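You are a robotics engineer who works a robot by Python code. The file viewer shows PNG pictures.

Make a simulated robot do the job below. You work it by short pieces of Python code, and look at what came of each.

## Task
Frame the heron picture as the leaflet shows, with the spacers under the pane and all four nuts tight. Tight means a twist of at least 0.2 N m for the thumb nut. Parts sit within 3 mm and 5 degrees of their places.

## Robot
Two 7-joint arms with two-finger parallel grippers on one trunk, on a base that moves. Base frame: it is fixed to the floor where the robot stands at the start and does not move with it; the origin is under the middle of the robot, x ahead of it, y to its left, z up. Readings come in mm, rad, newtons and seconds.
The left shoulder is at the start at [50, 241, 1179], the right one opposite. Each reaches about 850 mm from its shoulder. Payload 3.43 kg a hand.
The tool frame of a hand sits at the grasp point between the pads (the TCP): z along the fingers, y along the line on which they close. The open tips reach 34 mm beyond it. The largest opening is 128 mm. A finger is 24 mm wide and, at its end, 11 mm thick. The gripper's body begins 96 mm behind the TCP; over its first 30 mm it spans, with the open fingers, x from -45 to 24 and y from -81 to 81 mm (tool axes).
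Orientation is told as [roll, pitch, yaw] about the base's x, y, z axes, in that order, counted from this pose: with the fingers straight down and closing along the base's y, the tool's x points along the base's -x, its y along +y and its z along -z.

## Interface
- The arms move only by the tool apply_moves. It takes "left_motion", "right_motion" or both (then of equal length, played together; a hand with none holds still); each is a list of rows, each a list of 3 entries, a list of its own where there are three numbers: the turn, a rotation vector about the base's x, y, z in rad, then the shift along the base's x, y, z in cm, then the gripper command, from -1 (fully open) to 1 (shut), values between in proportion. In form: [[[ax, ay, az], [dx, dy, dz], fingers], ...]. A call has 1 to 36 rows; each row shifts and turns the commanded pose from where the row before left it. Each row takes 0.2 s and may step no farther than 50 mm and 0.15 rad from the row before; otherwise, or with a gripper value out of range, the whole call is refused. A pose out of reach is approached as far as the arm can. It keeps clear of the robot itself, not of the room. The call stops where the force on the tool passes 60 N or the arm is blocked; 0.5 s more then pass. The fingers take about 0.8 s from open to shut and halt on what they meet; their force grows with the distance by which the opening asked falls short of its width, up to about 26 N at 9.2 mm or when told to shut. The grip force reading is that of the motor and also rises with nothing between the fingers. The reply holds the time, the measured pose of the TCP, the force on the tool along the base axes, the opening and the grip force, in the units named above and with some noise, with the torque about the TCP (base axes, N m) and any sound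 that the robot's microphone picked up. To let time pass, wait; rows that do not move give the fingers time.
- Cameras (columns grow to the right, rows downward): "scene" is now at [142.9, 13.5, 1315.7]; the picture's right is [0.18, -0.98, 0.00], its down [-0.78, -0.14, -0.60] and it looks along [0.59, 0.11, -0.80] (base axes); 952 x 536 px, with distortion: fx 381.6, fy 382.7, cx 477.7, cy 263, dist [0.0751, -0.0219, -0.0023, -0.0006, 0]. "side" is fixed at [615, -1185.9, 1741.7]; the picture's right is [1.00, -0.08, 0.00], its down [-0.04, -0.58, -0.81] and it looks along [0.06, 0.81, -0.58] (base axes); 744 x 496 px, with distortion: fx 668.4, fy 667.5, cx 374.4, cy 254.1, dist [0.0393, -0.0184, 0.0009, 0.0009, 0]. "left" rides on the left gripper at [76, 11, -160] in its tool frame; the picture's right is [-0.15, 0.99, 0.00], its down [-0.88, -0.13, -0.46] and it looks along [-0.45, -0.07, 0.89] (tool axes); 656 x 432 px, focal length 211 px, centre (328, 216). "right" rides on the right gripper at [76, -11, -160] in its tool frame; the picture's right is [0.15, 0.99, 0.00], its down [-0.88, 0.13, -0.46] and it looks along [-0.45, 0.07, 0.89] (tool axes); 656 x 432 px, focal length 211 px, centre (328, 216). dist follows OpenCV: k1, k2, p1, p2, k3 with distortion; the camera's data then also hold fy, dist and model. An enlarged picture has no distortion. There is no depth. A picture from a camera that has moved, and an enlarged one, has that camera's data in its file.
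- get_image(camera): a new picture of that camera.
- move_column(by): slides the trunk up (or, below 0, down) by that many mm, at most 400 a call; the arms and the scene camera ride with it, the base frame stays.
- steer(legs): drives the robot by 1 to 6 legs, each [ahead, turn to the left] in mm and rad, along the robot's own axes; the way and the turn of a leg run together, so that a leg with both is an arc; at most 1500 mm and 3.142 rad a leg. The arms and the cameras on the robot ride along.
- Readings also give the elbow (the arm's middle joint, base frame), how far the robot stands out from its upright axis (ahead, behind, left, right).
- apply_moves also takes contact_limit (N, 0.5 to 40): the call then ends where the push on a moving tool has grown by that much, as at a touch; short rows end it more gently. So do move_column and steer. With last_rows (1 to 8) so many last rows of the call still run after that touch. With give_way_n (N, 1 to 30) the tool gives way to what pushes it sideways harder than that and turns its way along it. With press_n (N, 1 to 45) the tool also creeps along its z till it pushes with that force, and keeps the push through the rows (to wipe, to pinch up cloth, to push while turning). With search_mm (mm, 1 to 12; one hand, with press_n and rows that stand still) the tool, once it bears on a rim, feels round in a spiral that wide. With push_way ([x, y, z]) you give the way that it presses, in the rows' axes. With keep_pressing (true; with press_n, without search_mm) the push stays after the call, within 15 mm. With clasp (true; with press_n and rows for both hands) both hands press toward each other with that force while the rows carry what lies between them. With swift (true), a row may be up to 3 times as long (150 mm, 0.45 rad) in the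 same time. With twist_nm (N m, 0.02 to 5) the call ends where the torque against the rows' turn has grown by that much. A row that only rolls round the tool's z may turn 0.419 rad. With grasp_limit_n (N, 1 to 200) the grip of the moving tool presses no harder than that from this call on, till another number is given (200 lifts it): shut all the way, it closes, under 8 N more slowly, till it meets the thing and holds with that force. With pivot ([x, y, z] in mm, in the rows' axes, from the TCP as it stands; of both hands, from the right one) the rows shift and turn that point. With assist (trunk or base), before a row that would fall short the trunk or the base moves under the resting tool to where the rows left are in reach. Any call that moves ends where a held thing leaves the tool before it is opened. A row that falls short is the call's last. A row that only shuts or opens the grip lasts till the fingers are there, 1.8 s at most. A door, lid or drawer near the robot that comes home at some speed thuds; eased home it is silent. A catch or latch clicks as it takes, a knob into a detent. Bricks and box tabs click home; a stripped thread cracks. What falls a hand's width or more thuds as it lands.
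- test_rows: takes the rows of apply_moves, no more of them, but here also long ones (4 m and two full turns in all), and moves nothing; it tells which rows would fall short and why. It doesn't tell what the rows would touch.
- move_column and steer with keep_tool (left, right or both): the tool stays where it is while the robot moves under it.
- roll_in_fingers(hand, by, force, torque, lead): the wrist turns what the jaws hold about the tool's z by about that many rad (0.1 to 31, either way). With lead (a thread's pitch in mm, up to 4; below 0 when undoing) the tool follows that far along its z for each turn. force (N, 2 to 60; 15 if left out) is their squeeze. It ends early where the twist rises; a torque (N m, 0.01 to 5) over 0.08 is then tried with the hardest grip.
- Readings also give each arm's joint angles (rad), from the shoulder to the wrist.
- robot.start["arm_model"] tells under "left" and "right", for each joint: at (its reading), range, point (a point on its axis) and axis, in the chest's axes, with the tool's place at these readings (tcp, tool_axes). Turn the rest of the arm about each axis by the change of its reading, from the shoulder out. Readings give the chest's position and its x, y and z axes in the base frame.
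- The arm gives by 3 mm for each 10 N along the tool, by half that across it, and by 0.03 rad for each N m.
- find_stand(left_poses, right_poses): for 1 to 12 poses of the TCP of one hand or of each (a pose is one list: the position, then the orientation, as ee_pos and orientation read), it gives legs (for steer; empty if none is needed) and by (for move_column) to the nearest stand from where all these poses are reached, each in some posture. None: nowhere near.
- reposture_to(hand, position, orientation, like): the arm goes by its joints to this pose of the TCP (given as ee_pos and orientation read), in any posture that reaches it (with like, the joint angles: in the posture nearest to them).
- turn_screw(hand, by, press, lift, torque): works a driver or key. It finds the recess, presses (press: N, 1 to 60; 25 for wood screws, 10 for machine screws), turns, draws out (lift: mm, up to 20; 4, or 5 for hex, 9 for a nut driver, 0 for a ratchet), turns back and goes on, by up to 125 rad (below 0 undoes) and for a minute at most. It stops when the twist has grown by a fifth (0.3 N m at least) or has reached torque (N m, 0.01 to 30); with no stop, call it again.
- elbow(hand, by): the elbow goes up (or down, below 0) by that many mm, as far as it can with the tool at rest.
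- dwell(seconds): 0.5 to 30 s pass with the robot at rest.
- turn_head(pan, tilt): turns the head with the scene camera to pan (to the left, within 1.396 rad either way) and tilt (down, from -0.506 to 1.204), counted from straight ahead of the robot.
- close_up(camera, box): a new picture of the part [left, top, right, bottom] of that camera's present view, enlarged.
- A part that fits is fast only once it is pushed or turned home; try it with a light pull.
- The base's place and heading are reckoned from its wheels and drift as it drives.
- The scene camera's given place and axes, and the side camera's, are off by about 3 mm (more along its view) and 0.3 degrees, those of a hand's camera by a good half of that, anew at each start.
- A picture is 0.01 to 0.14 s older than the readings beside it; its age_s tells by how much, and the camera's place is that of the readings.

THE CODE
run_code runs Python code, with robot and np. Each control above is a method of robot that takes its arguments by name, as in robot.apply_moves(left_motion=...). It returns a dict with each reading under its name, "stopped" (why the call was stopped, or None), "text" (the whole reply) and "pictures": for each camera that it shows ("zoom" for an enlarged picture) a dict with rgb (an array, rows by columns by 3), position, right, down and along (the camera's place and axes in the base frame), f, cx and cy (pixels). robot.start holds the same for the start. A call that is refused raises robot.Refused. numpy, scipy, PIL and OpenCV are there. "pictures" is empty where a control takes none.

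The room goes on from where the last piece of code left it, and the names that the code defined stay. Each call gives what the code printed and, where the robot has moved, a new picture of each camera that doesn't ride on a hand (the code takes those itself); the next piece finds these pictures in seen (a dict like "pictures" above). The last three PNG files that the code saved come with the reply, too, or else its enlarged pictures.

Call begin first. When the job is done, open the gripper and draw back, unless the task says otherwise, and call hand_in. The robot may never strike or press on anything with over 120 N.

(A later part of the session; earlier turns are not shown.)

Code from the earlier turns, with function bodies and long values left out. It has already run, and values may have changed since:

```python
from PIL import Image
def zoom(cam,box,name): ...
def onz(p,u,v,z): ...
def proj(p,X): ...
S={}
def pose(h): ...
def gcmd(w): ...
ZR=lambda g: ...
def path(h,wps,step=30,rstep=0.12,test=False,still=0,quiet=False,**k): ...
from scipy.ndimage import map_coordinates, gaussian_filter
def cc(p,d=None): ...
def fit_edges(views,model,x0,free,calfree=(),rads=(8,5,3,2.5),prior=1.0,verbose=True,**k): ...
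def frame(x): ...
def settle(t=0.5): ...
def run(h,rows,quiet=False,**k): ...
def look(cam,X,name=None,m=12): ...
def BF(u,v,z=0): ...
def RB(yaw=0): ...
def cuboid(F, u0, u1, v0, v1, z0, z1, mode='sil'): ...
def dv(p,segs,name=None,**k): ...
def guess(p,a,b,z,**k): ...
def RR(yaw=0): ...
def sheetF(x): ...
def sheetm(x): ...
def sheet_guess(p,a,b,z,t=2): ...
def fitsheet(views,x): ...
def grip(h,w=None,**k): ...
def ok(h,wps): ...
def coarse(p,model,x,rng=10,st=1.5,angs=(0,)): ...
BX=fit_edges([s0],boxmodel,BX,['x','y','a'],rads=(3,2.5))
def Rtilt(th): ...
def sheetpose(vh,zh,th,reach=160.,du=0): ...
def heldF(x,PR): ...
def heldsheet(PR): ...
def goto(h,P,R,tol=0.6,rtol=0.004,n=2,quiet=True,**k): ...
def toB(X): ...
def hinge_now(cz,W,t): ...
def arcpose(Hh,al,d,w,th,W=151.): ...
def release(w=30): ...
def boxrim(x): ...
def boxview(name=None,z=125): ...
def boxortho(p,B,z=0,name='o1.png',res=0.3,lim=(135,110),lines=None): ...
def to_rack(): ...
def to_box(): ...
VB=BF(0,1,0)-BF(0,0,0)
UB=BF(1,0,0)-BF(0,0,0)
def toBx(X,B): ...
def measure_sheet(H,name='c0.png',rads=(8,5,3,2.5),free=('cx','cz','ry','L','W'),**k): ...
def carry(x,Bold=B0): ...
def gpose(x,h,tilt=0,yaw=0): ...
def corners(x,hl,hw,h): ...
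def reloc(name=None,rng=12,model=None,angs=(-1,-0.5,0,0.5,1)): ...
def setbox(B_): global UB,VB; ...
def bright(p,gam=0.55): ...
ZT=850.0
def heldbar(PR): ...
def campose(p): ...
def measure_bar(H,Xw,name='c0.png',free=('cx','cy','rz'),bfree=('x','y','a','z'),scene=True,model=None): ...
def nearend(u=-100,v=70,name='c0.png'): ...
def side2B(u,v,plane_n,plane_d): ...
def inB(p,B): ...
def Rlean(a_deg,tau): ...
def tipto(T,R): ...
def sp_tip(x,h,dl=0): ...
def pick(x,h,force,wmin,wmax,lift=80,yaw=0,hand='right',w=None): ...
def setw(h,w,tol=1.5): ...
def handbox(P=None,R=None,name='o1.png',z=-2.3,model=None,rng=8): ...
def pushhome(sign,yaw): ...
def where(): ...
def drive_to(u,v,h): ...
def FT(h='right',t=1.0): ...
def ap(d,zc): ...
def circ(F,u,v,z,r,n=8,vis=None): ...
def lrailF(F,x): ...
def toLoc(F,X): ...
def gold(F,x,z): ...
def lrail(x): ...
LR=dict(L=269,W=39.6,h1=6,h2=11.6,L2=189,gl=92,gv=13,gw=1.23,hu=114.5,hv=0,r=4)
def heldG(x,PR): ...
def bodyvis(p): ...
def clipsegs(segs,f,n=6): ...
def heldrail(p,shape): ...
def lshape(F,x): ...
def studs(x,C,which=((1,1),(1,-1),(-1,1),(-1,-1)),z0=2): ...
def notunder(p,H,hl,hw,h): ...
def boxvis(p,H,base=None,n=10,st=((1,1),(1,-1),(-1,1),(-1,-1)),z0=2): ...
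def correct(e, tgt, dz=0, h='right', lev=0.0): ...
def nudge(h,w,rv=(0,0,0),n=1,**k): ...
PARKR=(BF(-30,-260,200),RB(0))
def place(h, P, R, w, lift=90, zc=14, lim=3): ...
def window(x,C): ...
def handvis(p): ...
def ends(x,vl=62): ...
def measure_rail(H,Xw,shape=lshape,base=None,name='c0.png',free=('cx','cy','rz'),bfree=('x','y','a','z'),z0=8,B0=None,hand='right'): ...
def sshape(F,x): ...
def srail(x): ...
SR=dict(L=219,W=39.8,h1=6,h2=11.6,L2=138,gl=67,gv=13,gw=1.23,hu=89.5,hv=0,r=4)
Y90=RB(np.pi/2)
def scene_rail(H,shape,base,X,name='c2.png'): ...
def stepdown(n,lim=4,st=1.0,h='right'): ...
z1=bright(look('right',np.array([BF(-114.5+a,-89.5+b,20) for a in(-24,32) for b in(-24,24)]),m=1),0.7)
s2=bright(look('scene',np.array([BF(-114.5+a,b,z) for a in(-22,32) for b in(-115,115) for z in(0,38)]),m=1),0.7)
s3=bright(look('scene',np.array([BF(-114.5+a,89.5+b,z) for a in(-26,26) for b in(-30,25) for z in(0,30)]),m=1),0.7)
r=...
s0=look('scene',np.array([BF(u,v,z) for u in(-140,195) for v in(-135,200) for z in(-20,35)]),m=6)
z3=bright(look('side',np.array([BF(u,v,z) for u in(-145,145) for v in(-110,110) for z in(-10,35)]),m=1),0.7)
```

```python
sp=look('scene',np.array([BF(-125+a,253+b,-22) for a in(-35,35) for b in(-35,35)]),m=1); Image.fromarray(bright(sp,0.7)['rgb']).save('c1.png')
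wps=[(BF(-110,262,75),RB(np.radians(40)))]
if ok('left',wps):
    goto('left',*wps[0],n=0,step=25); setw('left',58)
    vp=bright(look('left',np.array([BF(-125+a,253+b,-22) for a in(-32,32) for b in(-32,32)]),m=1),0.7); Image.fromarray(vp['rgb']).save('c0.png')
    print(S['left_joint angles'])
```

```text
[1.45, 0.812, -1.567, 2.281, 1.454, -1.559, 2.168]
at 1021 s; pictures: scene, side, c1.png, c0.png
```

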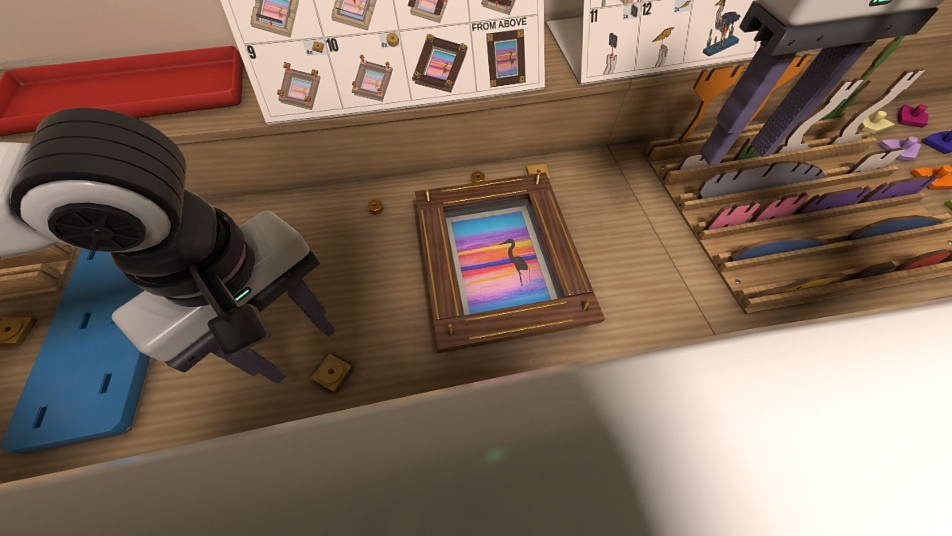

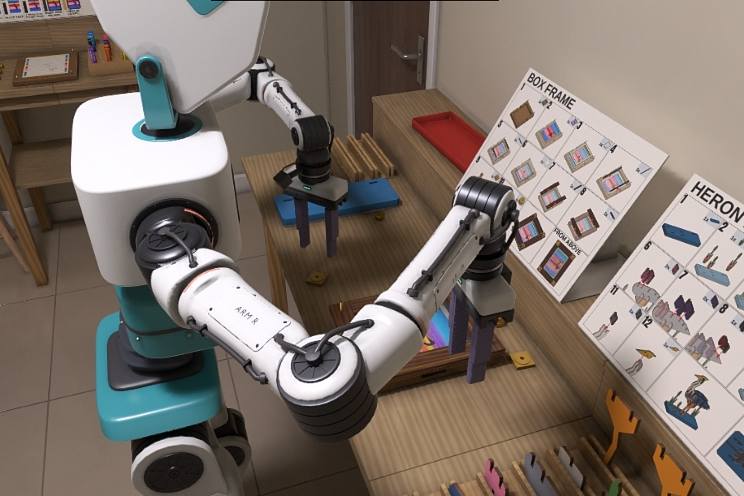

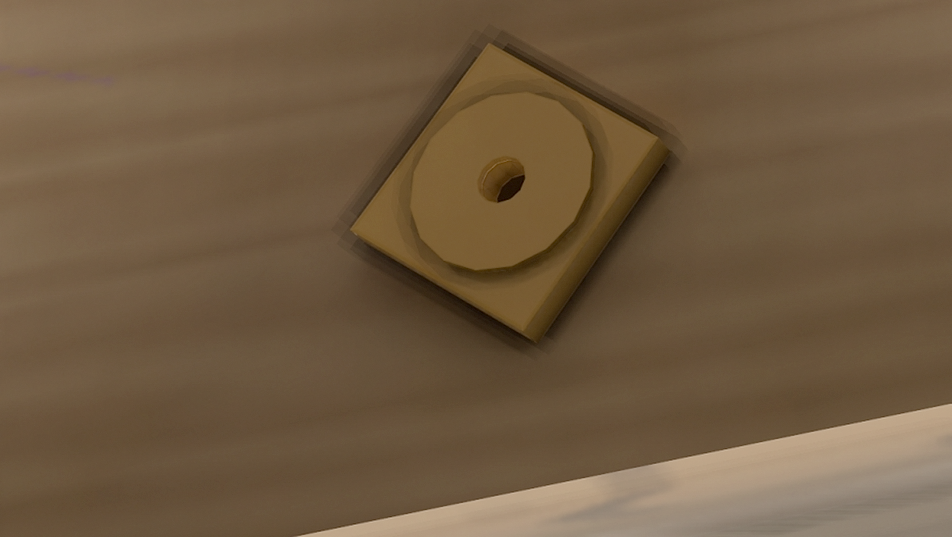

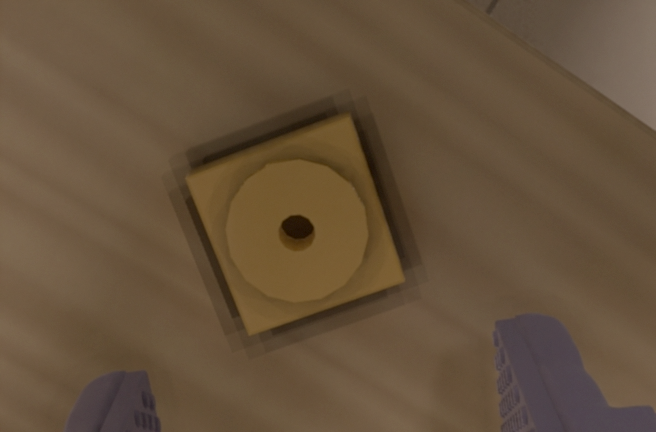

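```python
def pshape(F,x): return cuboid(F,-x['s'],x['s'],-x['s'],x['s'],0,x['h1'])+circ(F,0,0,x['h2'],x['rb'],n=16)+circ(F,0,0,x['h2'],x['r'],n=8)
def plate(x): return pshape(frame(x),x)
A=onz(cc(vp),297,233,ZT+9); d=onz(cc(vp),350,114,ZT+7)-onz(cc(vp),403,281,ZT+7); print(toB(A),np.linalg.norm(d),np.degrees(np.arctan2(-d[1],-d[0]))-BX['a'])
PL=dict(s=18,h1=7,h2=9,rb=15,r=3.8)
P1=dict(PL,x=A[0],y=A[1],z=ZT,a=np.degrees(np.arctan2(-d[1],-d[0])))
vp['nomask']=1; spb=bright(sp,0.7)
P1=fit_edges([vp],plate,P1,['x','y','a'],rads=(8,5,3),thr=1.0)
P1=fit_edges([vp],plate,P1,['x','y','a','s','rb','r','h1'],rads=(4,3,2.5),thr=1.0)
A=onz(cc(sp),501,179,ZT+9); Ps=dict(P1,x=A[0],y=A[1])
Ps=fit_edges([spb],plate,Ps,['x','y','a'],rads=(8,5,3),thr=1.0)
Ps=fit_edges([spb],plate,Ps,['x','y','a','s','rb','r','h1','h2'],rads=(4,3,2.5),thr=1.0)
dv(vp,plate(P1),'c0.png',scale=1); dv(spb,plate(Ps),'c1.png',scale=1)
zs=bright(look('side',np.array([BF(-125+a,253+b,-22) for a in(-35,35) for b in(-35,35)]),m=1),0.7); Image.fromarray(zs['rgb']).save('c2.png')
```

```text
[-122.08  249.57  -19.4 ] 36.17748983513728 50.0917515615576
{'x': np.float64(579.05), 'y': np.float64(-18.9), 'a': np.float64(68.32)} n 193 med [0.46] {}
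{'x': np.float64(579.06), 'y': np.float64(-18.86), 'a': np.float64(68.31), 's': np.float64(18.08), 'rb': np.float64(14.76), 'r': np.float64(3.63), 'h1': np.float64(6.91)} n 194 med [0.09] {}
{'x': np.float64(578.95), 'y': np.float64(-21.04), 'a': np.float64(68.93)} n 255 med [0.37] {}
{'x': np.float64(578.73), 'y': np.float64(-21.41), 'a': np.float64(68.84), 's': np.float64(17.9), 'rb': np.float64(14.73), 'r': np.float64(3.78), 'h1': np.float64(8.09), 'h2': np.float64(9.93)} n 254 med [0.08] {}
at 1021 s; pictures: c0.png, c1.png, c2.png
```

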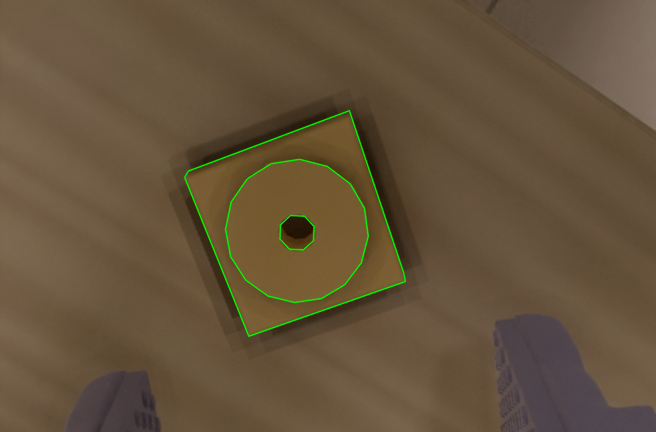

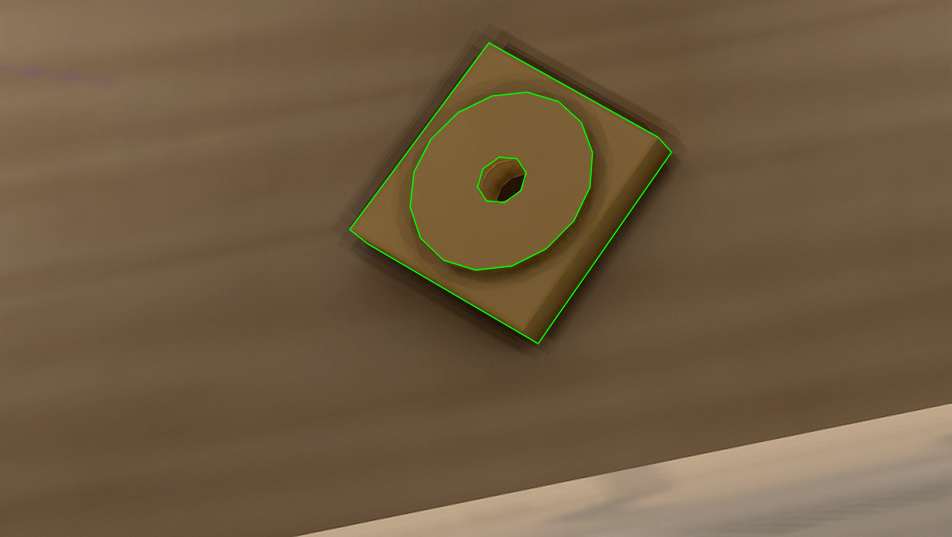

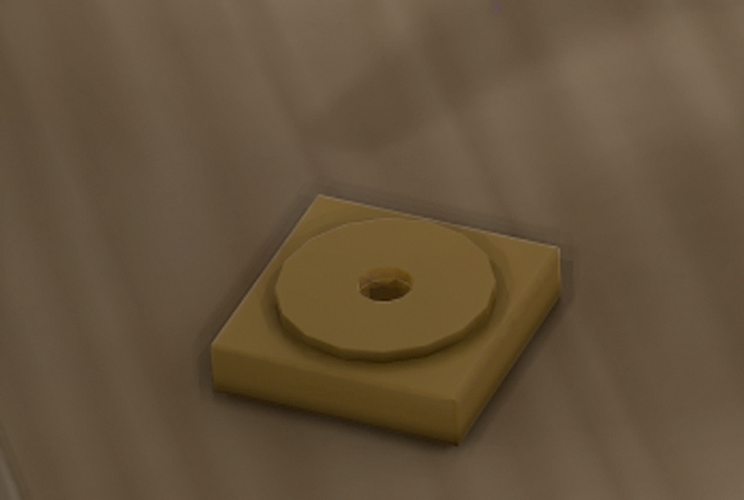

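```python
PL=dict(s=18,h1=8,h2=9.8,rb=14.75,r=3.7)
RAILS={'L':[0,89.5,0,LR],'R':[0,-89.5,0,LR],'T':[114.5,0,90,SR],'B':[-114.5,0,90,SR]}
def railtop(F,d):
    z=11.8; hl=d['L2']/2 if d is LR else d['L']/2
    s=gold(F,d,z)+[(F(-d['gl']-0.0,k*d['gv']-1.2,z),F(-d['gl'],k*d['gv']+1.2,z)) for k in()]
    s+=[(F(-hl,k*19.8,z),F(hl,k*19.8,z)) for k in(1,-1)] if d is LR else [(F(-68,k*19.8,z),F(68,k*19.8,z)) for k in(1,-1)]
    return s
def subF(F,u,v,a):
    c,s=np.cos(np.radians(a)),np.sin(np.radians(a)); return lambda p,q,z:F(u+p*c-q*s,v+p*s+q*c,z)
def golds(x):
    F=frame(x); return sum([gold(subF(F,*r[:3]),r[3],12) for r in RAILS.values()],[])
if ok('left',[(BF(-30,160,170),RB(0)),(BF(45,70,170),RB(0))]):
    path('left',[(BF(-30,160,170),RB(0)),(BF(45,70,170),RB(0))],step=25,quiet=True); settle()
    q=bright(look('left',np.array([BF(u,v,12) for u in(-135,135) for v in(-112,112)]),m=6),0.8); q['nomask']=1; C=cc(q)['position']; fv=handvis(q)
    m=lambda b:clipsegs(window(b,C)+studs(b,C,z0=14)+golds(b),fv,8)
    Bq=coarse(q,m,BX,rng=5,st=1); Bq=fit_edges([q],m,Bq,['x','y','a','z'],rads=(4,3,2.5),thr=1.5,sp=4)
    Bw=fit_edges([q],lambda b:clipsegs(window(b,C)+studs(b,C,z0=14),fv,8),Bq,['x','y','a','z'],rads=(3,2.5),thr=1.5,sp=3)
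    for k,r in RAILS.items():
        mm=lambda y:clipsegs(gold(subF(frame(Bw),y['u'],y['v'],y['t']),r[3],12),fv,8)
        y=fit_edges([q],mm,dict(u=r[0],v=r[1],t=r[2]),['v','t'] if r[2]==0 else ['u','t'],rads=(3,2.5),thr=1.5,sp=3)
        print(k,y)
    dv(q,m(Bq),'c0.png')
```

```text
{'x': np.float64(768.26), 'y': np.float64(-220.79), 'a': np.float64(16.63), 'z': np.float64(880.93)} n 806 med [0.25] {}
{'x': np.float64(769.3), 'y': np.float64(-221.4), 'a': np.float64(16.77), 'z': np.float64(877.99)} n 236 med [0.17] {}
{'v': np.float64(90.47), 't': np.float64(-0.19)} n 302 med [0.22] {}
L {'u': 0, 'v': np.float64(90.46849281203059), 't': np.float64(-0.19477558223575156)}
{'v': np.float64(-90.24), 't': np.float64(-0.17)} n 256 med [0.25] {}
R {'u': 0, 'v': np.float64(-90.24402912462517), 't': np.float64(-0.17274816746317426)}
{'u': np.float64(115.13), 't': np.float64(90.14)} n 53 med [0.27] {}
T {'u': np.float64(115.12647125349629), 'v': 0, 't': np.float64(90.14283503841327)}
{'u': np.float64(-113.71), 't': np.float64(89.83)} n 129 med [0.19] {}
B {'u': np.float64(-113.71021144074967), 'v': 0, 't': np.float64(89.83278213092024)}
at 1024 s; pictures: scene, side, c0.png
```

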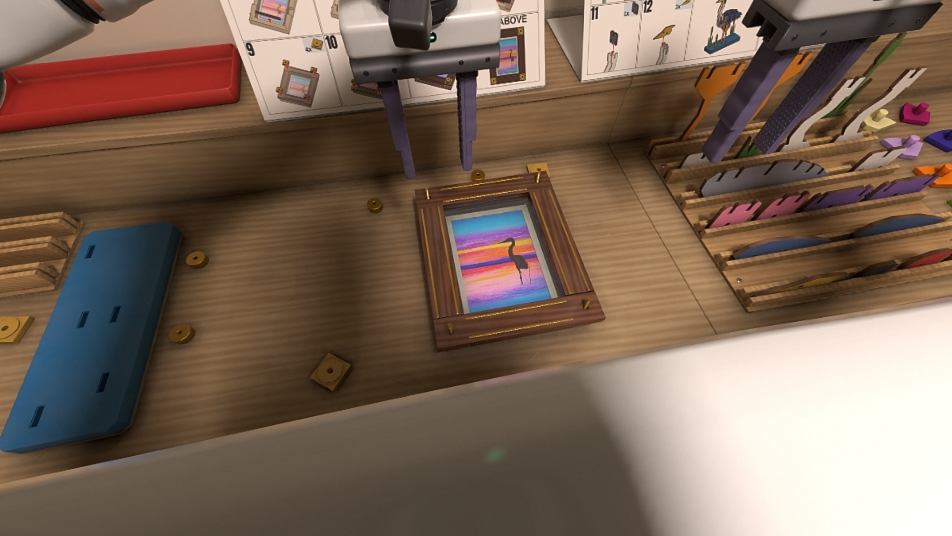

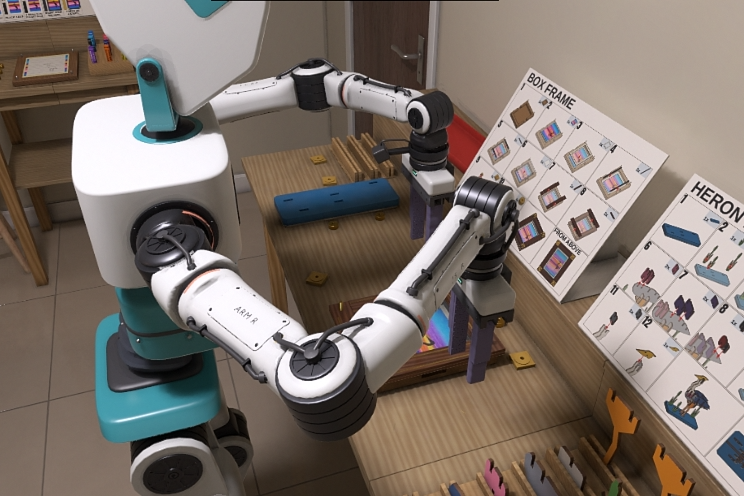

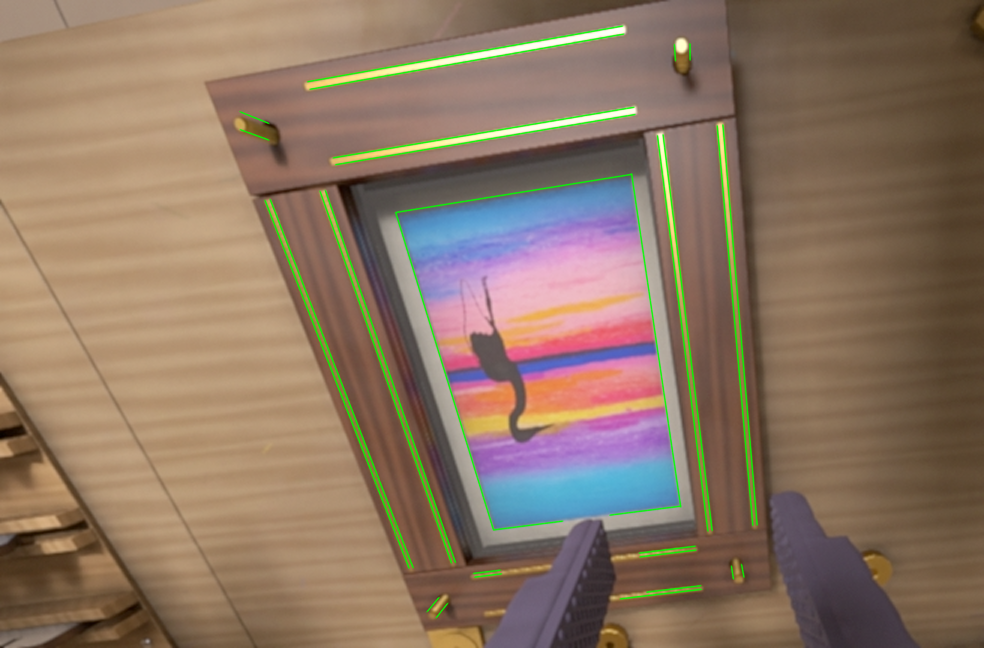

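```python
P1.update(x=(P1['x']+Ps['x'])/2,y=(P1['y']+Ps['y'])/2,a=68.7)
HOV=(BF(-114.5+28,89.5,34+6+36),RB(0))
wps=[(BF(-40,180,150),RB(0.3)),gpose(P1,60)]
if ok('left',wps+[gpose(P1,2),gpose(P1,90),(HOV[0]+[0,0,20],HOV[1]),HOV]):
    path('left',wps,step=25,quiet=True); setw('left',52)
    good=pick(P1,2.0,20,33,37.5,lift=88,hand='left'); print(good)
    if good:
        path('left',[(HOV[0]+[0,0,20],HOV[1]),HOV],step=15,rstep=0.1,quiet=True); r=settle(); print(r['left_opening'],r['left_mean force'],toB(pose('left')[0]))
        hp=bright(look('left',np.array([BF(-114.5+a,89.5+b,z) for a in(-22,70) for b in(-55,30) for z in(12,45)]),m=2),0.7); Image.fromarray(hp['rgb']).save('c0.png')
```

```text
tip h 3.6000000000000227
grip 35.0 17.6 [-0.08, 0.34, -0.19]
lifted 35.0 [0.02, 0.0, 0.28]
True
35.0 [-0.01, -0.23, -0.02] [-87.43  90.18  76.7 ]
at 1043 s; pictures: scene, side, c0.png
```

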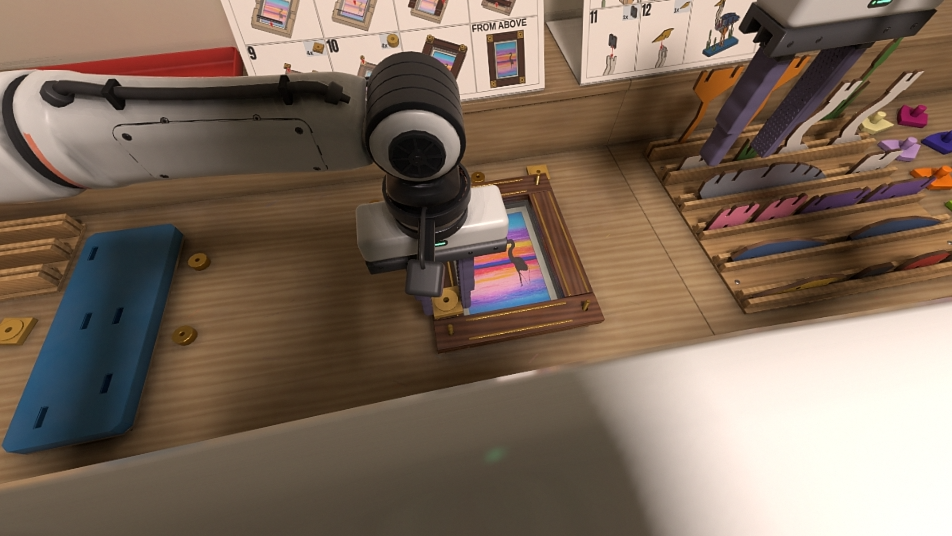

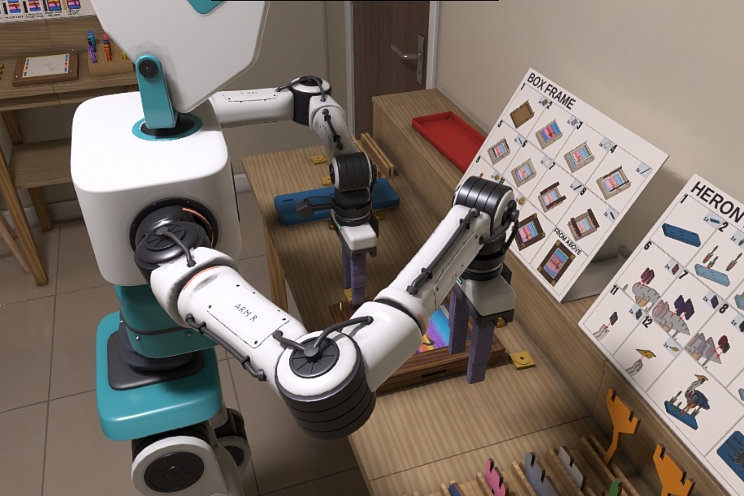

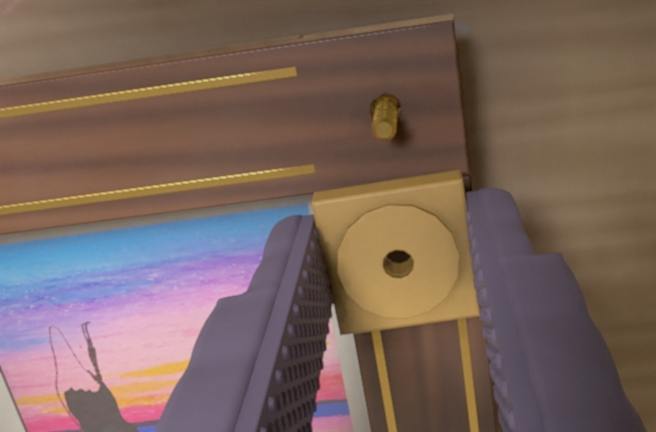

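```python
def onestud(x,C,su,sv,z0):
    F=frame(x); X=F(su,sv,0); d=X-C; n=np.array([-d[1],d[0],0]); n/=np.linalg.norm(n)
    s=[(X+k*3*n+[0,0,z0],X+k*3*n+[0,0,33]) for k in(1,-1)]
    return s+circ(F,su,sv,34,1.85,n=6)
def measure_small(h,H,shape,st,stud=None,name='c0.png',free=('cx','cy','rz'),z0=13,R_=75,hw=18,B0=None):
    Pn,Rn=pose(h); c=toB(Pn); s=np.sign(st)
    X=np.array([BF(st[0]+a,st[1]+b,12) for a in(s[0]*22,-s[0]*R_) for b in(s[1]*22,-s[1]*R_)]+[Pn+Rn@[a,b,30] for a in(-22,22) for b in(-22,22)])
    hp=bright(look(h,X,m=2),0.7); hp['nomask']=1; PR=campose(hp); C=cc(hp)['position']; fv=handvis(hp)
    zp=bright(look(h,np.array([Pn+Rn@[a,b,30] for a in(-20,20) for b in(-22,22)]+([BF(*st,34)] if stud is None else [])),m=3),0.7); zp['nomask']=1
    mh=lambda x:[q for q in shape(heldG(x,PR),x) if not (abs((q[0]-q[1])@PR[1][:,1])<3 and np.linalg.norm(q[0]-q[1])>20) and abs((q[0]-q[1])@PR[1][:,2])<3]
    H=fit_edges([zp],mh,H,list(free),rads=(14,9,5,3),sp=4,thr=1.0)
    f2=notunder(hp,H,hw,hw,H['h2']); vis=lambda Y:fv(Y) and f2(Y)
    m=lambda b:clipsegs(golds(b)+window(b,C),vis,16)
    Bq=coarse(hp,m,B0 or BX,rng=4,st=0.8); Bq=fit_edges([hp],m,Bq,['x','y','a'],rads=(4,3,2.5),thr=1.5,sp=4)
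    if stud is None:
        ms=lambda y:onestud(Bq,C,y['su'],y['sv'],z0)
        y=fit_edges([zp],ms,dict(su=st[0],sv=st[1]),['su','sv'],rads=(10,6,4,3),thr=0.8,sp=2); stud=(y['su'],y['sv'])
    F=heldG(H,PR); e=toBx(F(0,0,0),Bq); d=F(1,0,0)-F(0,0,0); yaw=(np.degrees(np.arctan2(d[1],d[0]))-Bq['a']+45)%90-45
    off=e[:2]-stud; print('off',off,'z',round(e[2],1),'yaw',round(yaw,2),'stud',np.array(stud))
    dv(hp,mh(H)+m(Bq)+onestud(Bq,C,*stud,z0),name,scale=1); dv(zp,mh(H)+onestud(Bq,C,*stud,z0),'c1.png',scale=1)
    return H,stud,off,yaw,e[2]
HPl=dict(PL,cx=0,cy=0,cz=36.8,rx=0,ry=0,rz=0)
Hq,stud,off,yaw,zb=measure_small('left',HPl,pshape,(-114.5,89.5))
```

```text
{'cx': np.float64(-1.35), 'cy': np.float64(0.18), 'rz': np.float64(-0.6)} n 324 med [0.17] {}
{'x': np.float64(768.48), 'y': np.float64(-220.45), 'a': np.float64(16.5)} n 420 med [0.65] {}
{'su': np.float64(-114.08), 'sv': np.float64(90.22)} n 23 med [0.68] {}
off [28.59 -1.71] z 39.5 yaw 1.17 stud [-114.08   90.22]
at 1043 s; pictures: c0.png, c1.png
```

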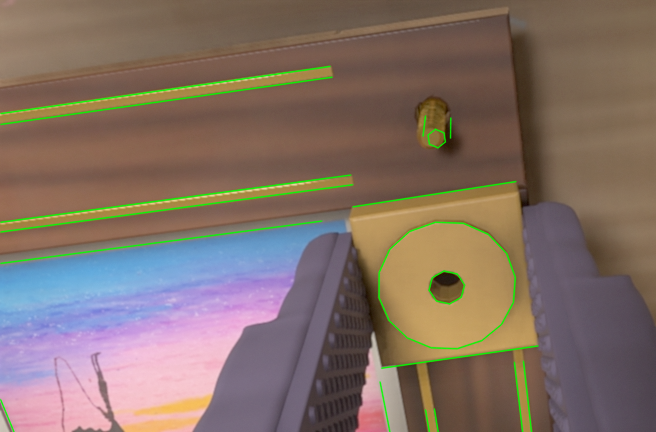

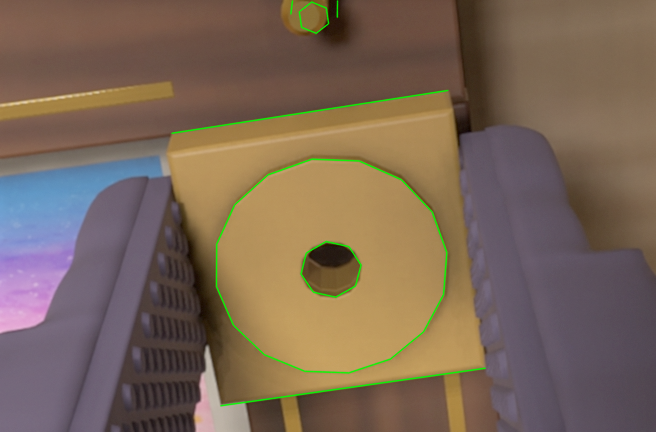

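```python
def onestud(x,C,su,sv,z0):
    F=frame(x); X=F(su,sv,0); d=X-C; n=np.array([-d[1],d[0],0]); n/=np.linalg.norm(n); a=np.array([d[0],d[1],0]); a/=np.linalg.norm(a)
    s=[(X+k*3*n+[0,0,z0],X+k*3*n+[0,0,33]) for k in(1,-1)]
    t=np.linspace(-1.4,1.4,6); arc=[X+3.05*(a*np.cos(q)+n*np.sin(q))+[0,0,33] for q in t]
    return s+list(zip(arc[:-1],arc[1:]))+circ(F,su,sv,34,1.85,n=6)
def fitstud(h,Bq,st,z0,name='c2.png'):
    sz=bright(look(h,np.array([frame(Bq)(st[0]+a,st[1]+b,z) for a in(-9,9) for b in(-9,9) for z in(z0,34)]),m=2),0.7); sz['nomask']=1; C=cc(sz)['position']
    X=frame(Bq)(*st,0); y=dict(x=X[0],y=X[1],z=X[2],a=Bq['a']); ms=lambda y:onestud(y,C,0,0,z0)
    best=None; g=gaussian_filter(sz['rgb'].astype(float),(1.2,1.2,0)); gx=np.gradient(g,axis=1); gy=np.gradient(g,axis=0); q=cc(sz); sg=ms(y)
    Xs=np.concatenate([np.linspace(s[0],s[1],5 if i>1 else 12)[1:-1] for i,s in enumerate(sg)]); N=[]
    for i,s in enumerate(sg):
        a,b=proj(q,[s[0],s[1]]); d=(b-a)/np.linalg.norm(b-a); N+=[[-d[1],d[0]]]*(3 if i>1 else 10)
    N=np.array(N)
    for dx in np.arange(-3,3.01,0.2):
        for dy in np.arange(-3,3.01,0.2):
            uv=np.round(proj(q,Xs+[dx,dy,0])).astype(int); uv=np.clip(uv,0,[655,431])
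            sc=np.minimum(np.linalg.norm(gx[uv[:,1],uv[:,0]]*N[:,:1]+gy[uv[:,1],uv[:,0]]*N[:,1:],axis=1),6).sum()
            if best is None or sc>best[0]: best=(sc,dx,dy)
    y['x']+=best[1]; y['y']+=best[2]; y=fit_edges([sz],ms,y,['x','y'],rads=(4,3),thr=0.8,sp=2,verbose=False)
    dv(sz,ms(y),name,scale=1); return tuple(toBx(frame(y)(0,0,0),Bq)[:2])
def measure_small(h,H,shape,st,stud=None,name='c0.png',free=('cx','cy','rz'),z0=13,R_=75,hw=18,B0=None):
    Pn,Rn=pose(h); s=np.sign(st)
    X=np.array([BF(st[0]+a,st[1]+b,12) for a in(s[0]*22,-s[0]*R_) for b in(s[1]*22,-s[1]*R_)]+[Pn+Rn@[a,b,30] for a in(-22,22) for b in(-22,22)])
    hp=bright(look(h,X,m=2),0.7); hp['nomask']=1; PR=campose(hp); C=cc(hp)['position']; fv=handvis(hp)
    mh=lambda x:[q for q in shape(heldG(x,PR),x) if not (abs((q[0]-q[1])@PR[1][:,1])<3 and np.linalg.norm(q[0]-q[1])>20) and abs((q[0]-q[1])@PR[1][:,2])<3]
    if free:
        zp=bright(look(h,np.array([Pn+Rn@[a,b,30] for a in(-hw-2,hw+2) for b in(-hw-4,hw+4)]),m=3),0.7); zp['nomask']=1
        H=fit_edges([zp],mh,H,list(free),rads=(14,9,5,3),sp=4,thr=1.0); dv(zp,mh(H),'c1.png',scale=1)
    f2=notunder(hp,H,hw,hw,H['h2']); vis=lambda Y:fv(Y) and f2(Y)
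    m=lambda b:clipsegs(golds(b),vis,16)
    Bq=coarse(hp,m,B0 or BX,rng=4,st=0.8); Bq=fit_edges([hp],m,Bq,['x','y','a'],rads=(4,3,2.5),thr=1.5,sp=4)
    if stud is None: stud=fitstud(h,Bq,st,z0)
    F=heldG(H,PR); e=toBx(F(0,0,0),Bq); d=F(1,0,0)-F(0,0,0); yaw=(np.degrees(np.arctan2(d[1],d[0]))-Bq['a']+45)%90-45
    off=e[:2]-stud; print('off',off,'z',round(e[2],1),'yaw',round(yaw,2),'stud',np.array(stud))
    dv(hp,mh(H)+m(Bq)+onestud(Bq,C,*stud,z0),name,scale=1)
    return H,stud,off,yaw,e[2]
Hq,stud,off,yaw,zb=measure_small('left',HPl,pshape,(-114.5,89.5))
```

```text
{'cx': np.float64(-1.36), 'cy': np.float64(0.12), 'rz': np.float64(-0.58)} n 361 med [0.21] {}
{'x': np.float64(768.45), 'y': np.float64(-220.42), 'a': np.float64(16.54)} n 359 med [0.57] {}
off [29.05 -0.61] z 39.5 yaw 1.12 stud [-114.46   89.08]
at 1043 s; pictures: c1.png, c2.png, c0.png
```

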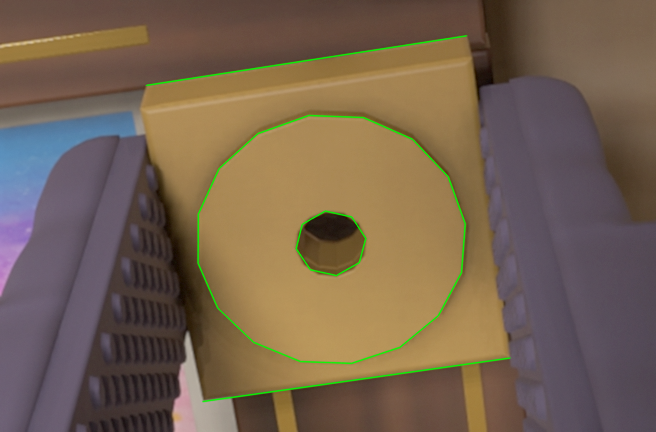

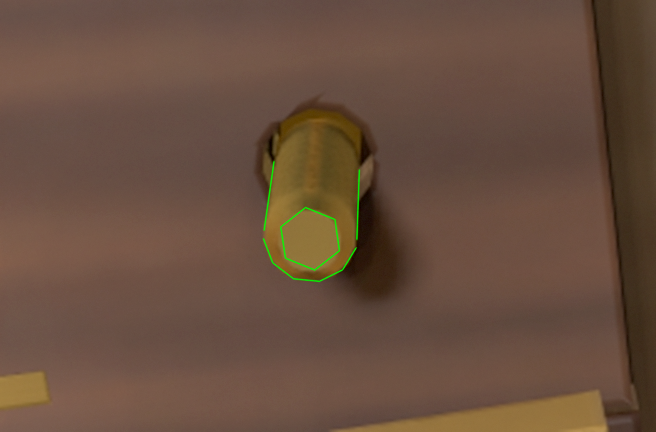

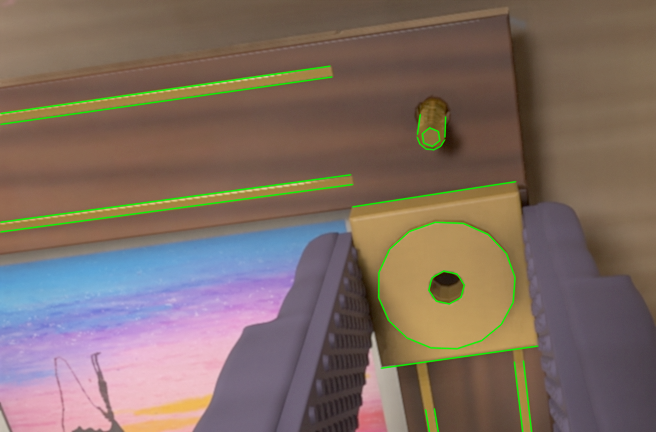

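```python
def align(h,off,yaw=0,dz=0):
    n=max(1,int(np.linalg.norm(off)/6)); nudge(h,-UB*off[0]-VB*off[1]+[0,0,dz],rv=(0,0,-np.radians(yaw)),n=n,quiet=True); settle()
align('left',off,yaw,dz=-2)
Hq,stud,off,yaw,zb=measure_small('left',Hq,pshape,(-114.5,89.5),stud=stud)
zs=bright(look('side',np.array([BF(-114.5+a,89.5+b,z) for a in(-25,25) for b in(-25,25) for z in(12,50)]),m=1),0.7); Image.fromarray(zs['rgb']).save('c2.png')
```

```text
{'cx': np.float64(-1.35), 'cy': np.float64(0.11), 'rz': np.float64(-0.59)} n 359 med [0.22] {}
{'x': np.float64(768.93), 'y': np.float64(-220.79), 'a': np.float64(16.61)} n 342 med [0.23] {}
off [0.08 0.06] z 37.6 yaw -0.33 stud [-114.46   89.08]
at 1044 s; pictures: scene, side, c1.png, c0.png, c2.png
```

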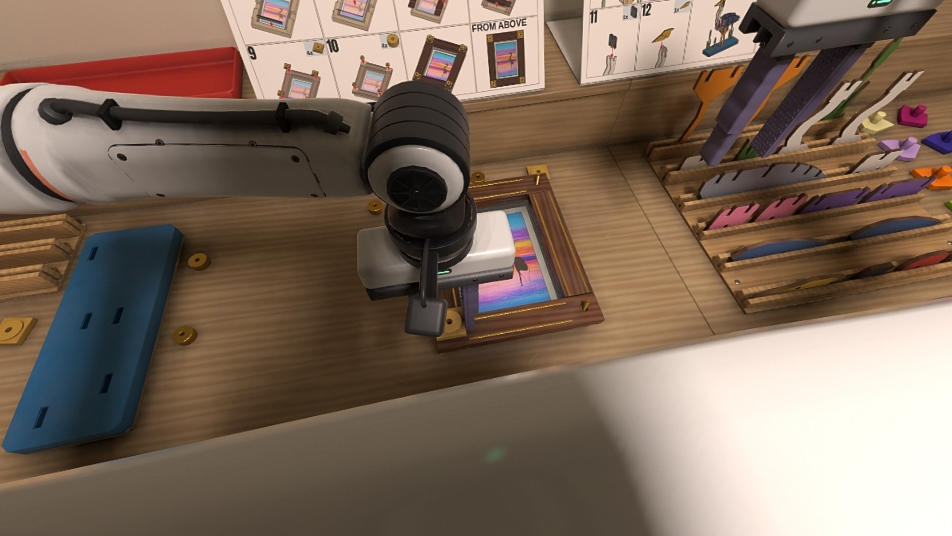

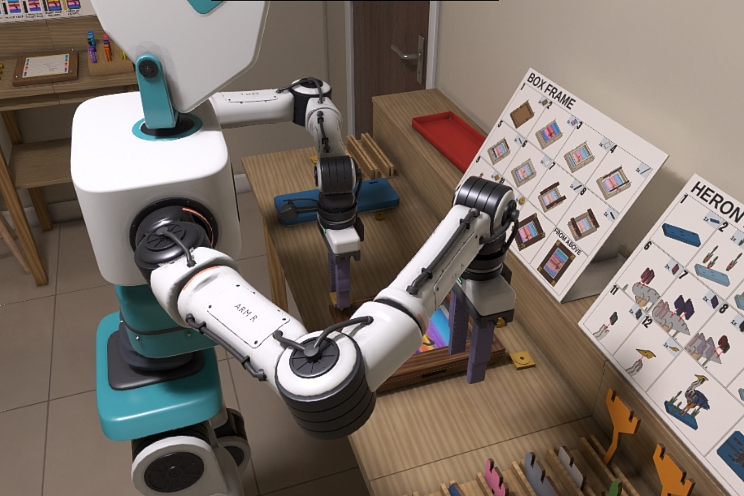

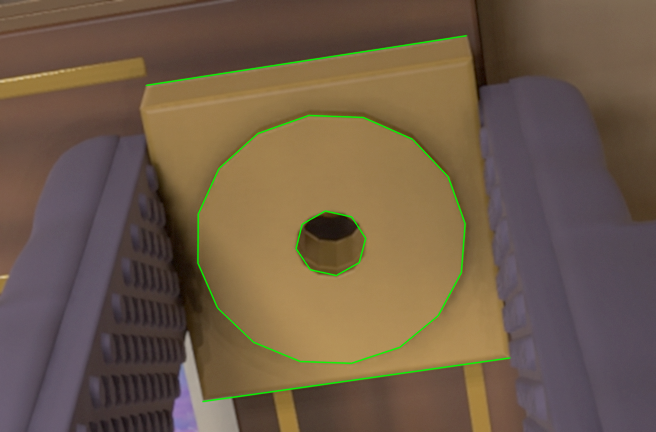

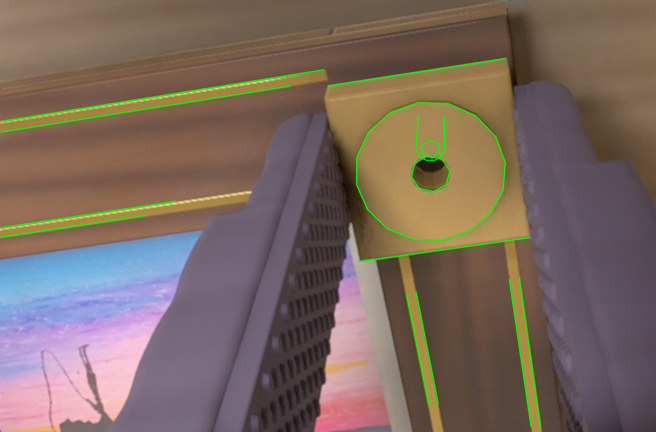

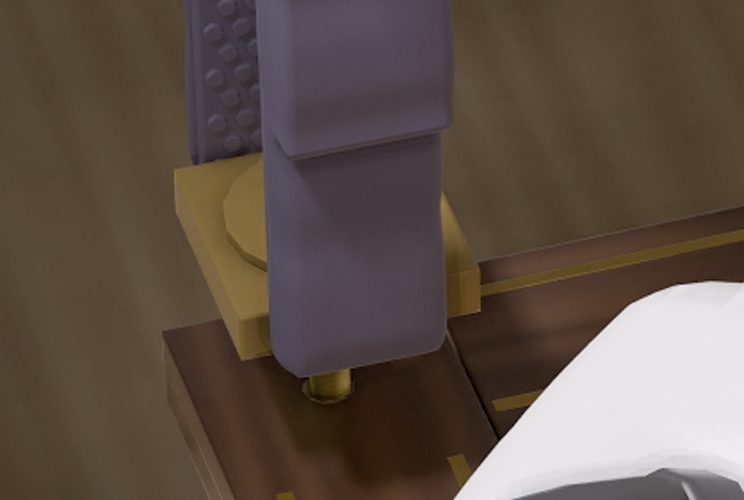

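```python
r=nudge('left',[0,0,-12],n=12,contact_limit=3); print(*FT('left',t=0.5),toB(pose('left')[0])-[0,0,36.8])
if not r['stopped']:
    r=nudge('left',[0,0,-17],n=17,contact_limit=3); print(*FT('left',t=0.5),toB(pose('left')[0])-[0,0,36.8])
zs=bright(look('side',np.array([BF(-114.5+a,89.5+b,z) for a in(-25,25) for b in(-25,25) for z in(12,50)]),m=1),0.7); Image.fromarray(zs['rgb']).save('c2.png')
Pn,Rn=pose('left'); zp=bright(look('left',np.array([Pn+Rn@[a,b,30] for a in(-28,28) for b in(-28,28)]),m=3),0.7); Image.fromarray(zp['rgb']).save('c1.png')
```

```text
t 1047.1 stop: None | pos [632.3, -167.9, 941.2] ori [-0.008, 0.002, 0.273] F [0.0, -0.7, -0.2] T [0.02, -0.02, 0.01] open 35.0 gf 18.2
[ 0.04 -0.01 -0.21] [-0.02 -0.03  0.01] [-115.66   91.32   26.  ]
  >> ["stopped in row 13 (left hand): the force on the tool changed by as much as was asked; the commanded pose now lies on the row's line, as far along as the tool got"]
t 1050.8 stop: stopped in row 13 (left hand): the force on the tool changed by as much as was asked; the commanded pose now lies on the row's line, as far along as the tool got | pos [632.4, -168.8, 929.8] ori [-0.008, 0.002, 0.273] F [-0.8, -0.2, 0.5] T [0.03, -0.03, -0.01] open 35.0 gf 17.9
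[0.06 0.01 0.4 ] [ 0.03  0.01 -0.02] [-115.74   90.4    14.6 ]
at 1051 s; pictures: scene, side, c2.png, c1.png
```

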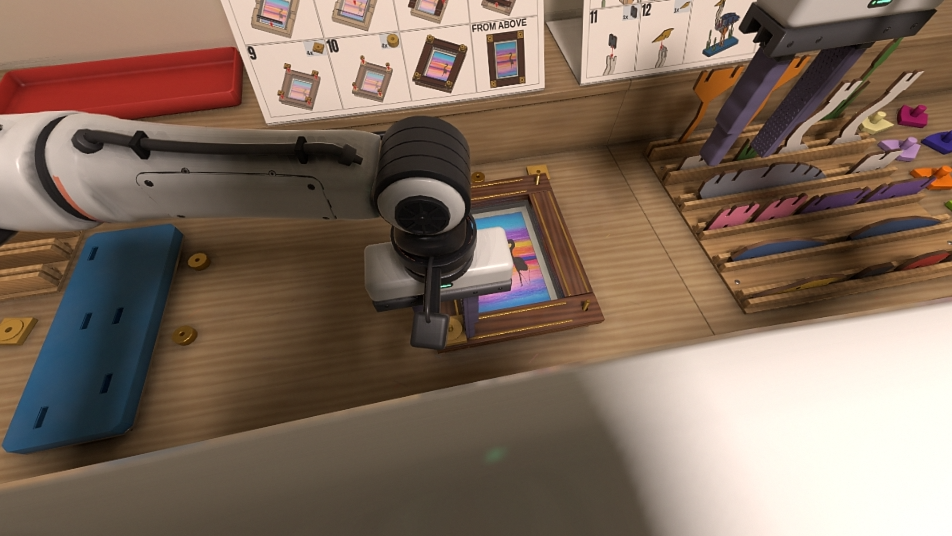

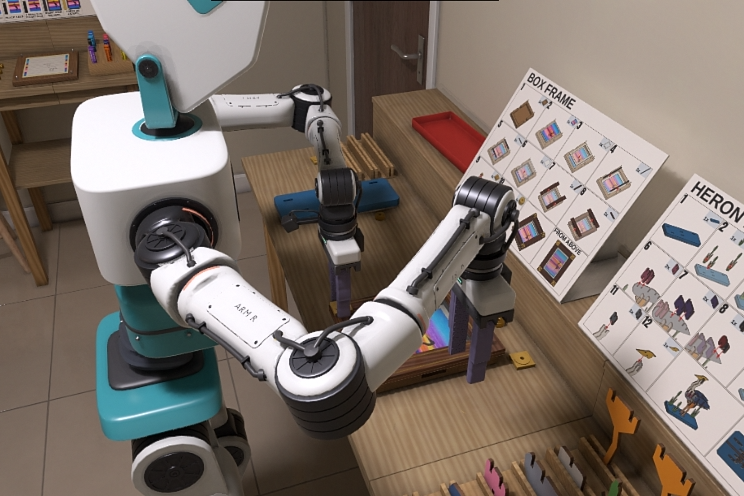

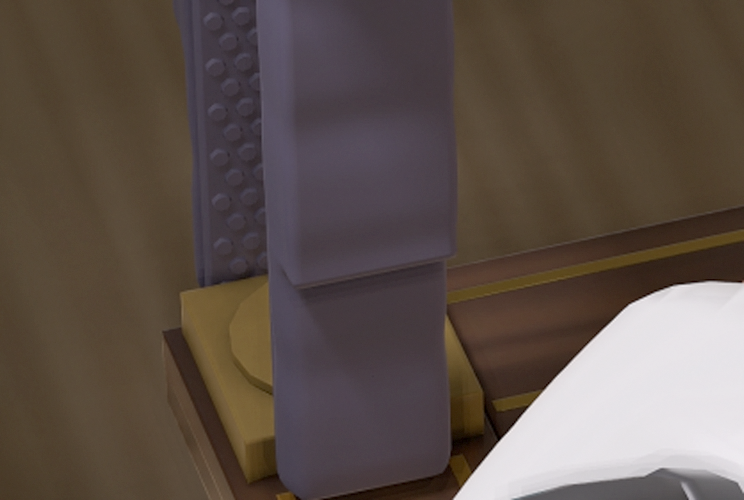

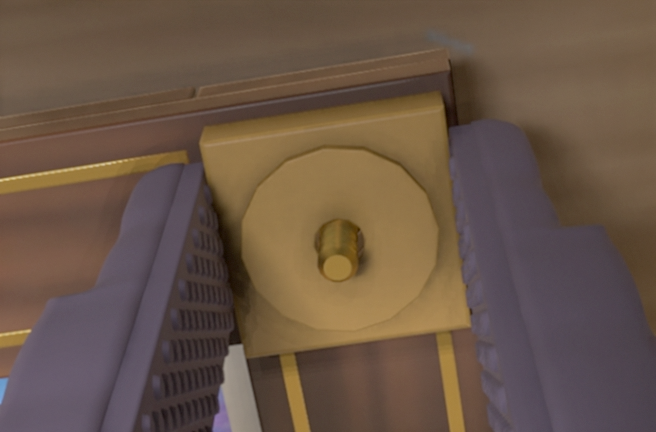

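```python
def letgo(h,w,lift=85):
    w0=S[h+'_opening']; run(h,[ZR(gcmd(x)) for x in np.linspace(w0+3.5,w,4)],quiet=True,grasp_limit_n=200)
    if not setw(h,w): return False
    nudge(h,[0,0,24],n=6,quiet=True); nudge(h,[0,0,lift-24],n=4,quiet=True); settle(); return True
def findplate(h,u,v,a,name='c0.png',view=None):
    X=BF(u,v,0); x=dict(PL,x=X[0],y=X[1],z=ZT,a=BX['a']+a)
    p=bright(look(h,np.array([frame(x)(a_,b_,8) for a_ in(-32,32) for b_ in(-32,32)]),m=1),0.7)
    x=coarse(p,plate,x,rng=7,st=0.7,angs=np.arange(-9,9.1,3)); x=fit_edges([p],plate,x,['x','y','a'],rads=(6,4,3),thr=1.0)
    dv(p,plate(x),name,scale=1); print(toB(frame(x)(0,0,0)),x['a']-BX['a']); return x
if letgo('left',46):
    zp=bright(look('left',np.array([BF(-114.5+a,89.5+b,20) for a in(-28,40) for b in(-40,28)]),m=3),0.7); Image.fromarray(zp['rgb']).save('c1.png')
    wps=[(BF(-40,300,150),RB(0)),(BF(20,600,130),RB(-0.1)),(BF(33,654,70),RB(np.radians(-8)))]
    if ok('left',wps):
        path('left',wps,step=25,quiet=True); setw('left',52); settle()
        P2=findplate('left',21,653,-8)
```

```text
{'x': np.float64(597.96), 'y': np.float64(409.79), 'a': np.float64(6.21)} n 236 med [0.22] {}
[ 23.17 653.12 -28.4 ] -11.064679236661378
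at 1063 s; pictures: scene, side, c1.png, c0.png
```

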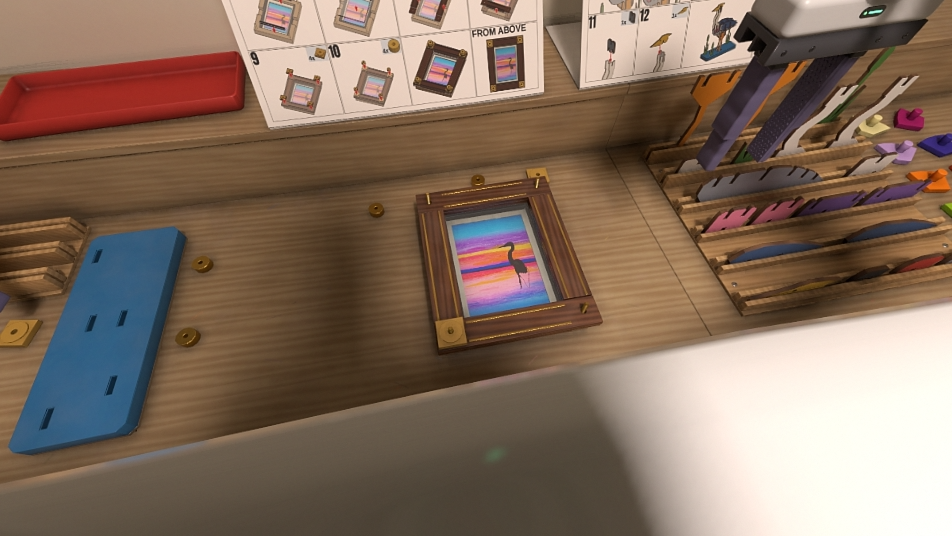

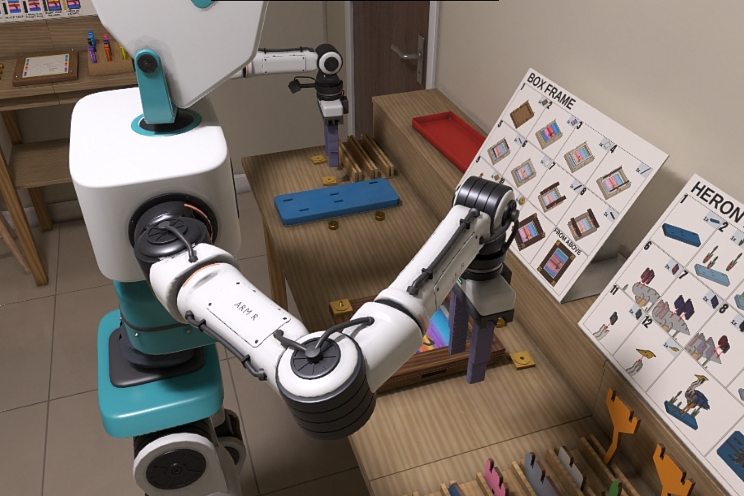

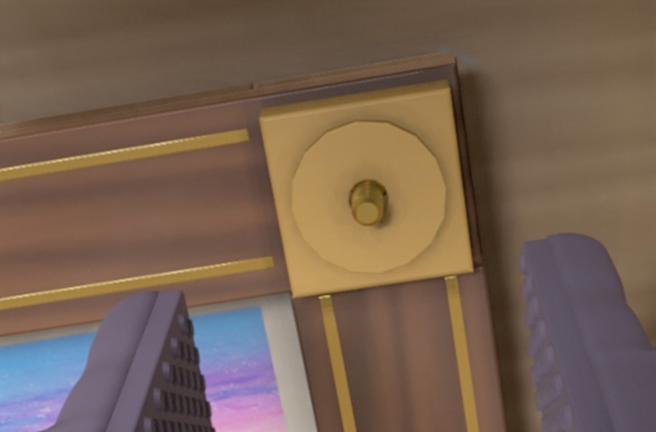

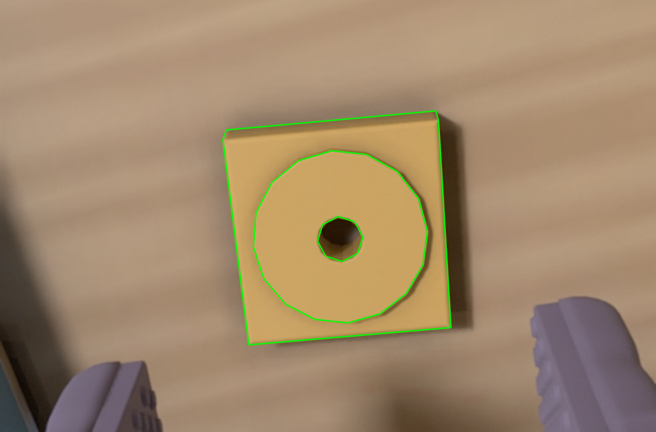

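```python
HOV=(BF(114.5+26,89.5,34+6+36),RB(0))
mid=[(BF(30,400,110),RB(0)),(BF(120,150,110),RB(0)),(HOV[0]+[0,0,20],HOV[1]),HOV]
if ok('left',[gpose(P2,40),gpose(P2,2),gpose(P2,100)]+mid+[(BF(114.5,89.5,46),RB(0))]):
    goto('left',*gpose(P2,40),n=0,step=15)
    good=pick(P2,2.0,20,33,37.5,lift=100,hand='left'); print(good)
    if good:
        path('left',mid,step=20,rstep=0.1,quiet=True); r=settle(); print(r['left_opening'],r['left_mean force'],toB(pose('left')[0]),toB(S['left_elbow']))
        Hq,stud,off,yaw,zb=measure_small('left',HPl,pshape,(114.5,89.5))
```

```text
tip h 2.2000000000000455
grip 35.0 17.2 [-0.07, -0.14, 0.5]
lifted 35.0 [0.46, 0.12, -0.12]
True
35.0 [-0.08, 0.2, -0.07] [139.21  89.56  74.4 ] [-83.  292.7 310.4]
{'cx': np.float64(1.71), 'cy': np.float64(0.12), 'rz': np.float64(0.06)} n 359 med [0.29] {}
{'x': np.float64(770.8), 'y': np.float64(-220.94), 'a': np.float64(16.93)} n 478 med [0.4] {}
off [22.5   0.77] z 37.7 yaw 0.27 stud [114.46  89.89]
at 1082 s; pictures: scene, side, c1.png, c2.png, c0.png
```

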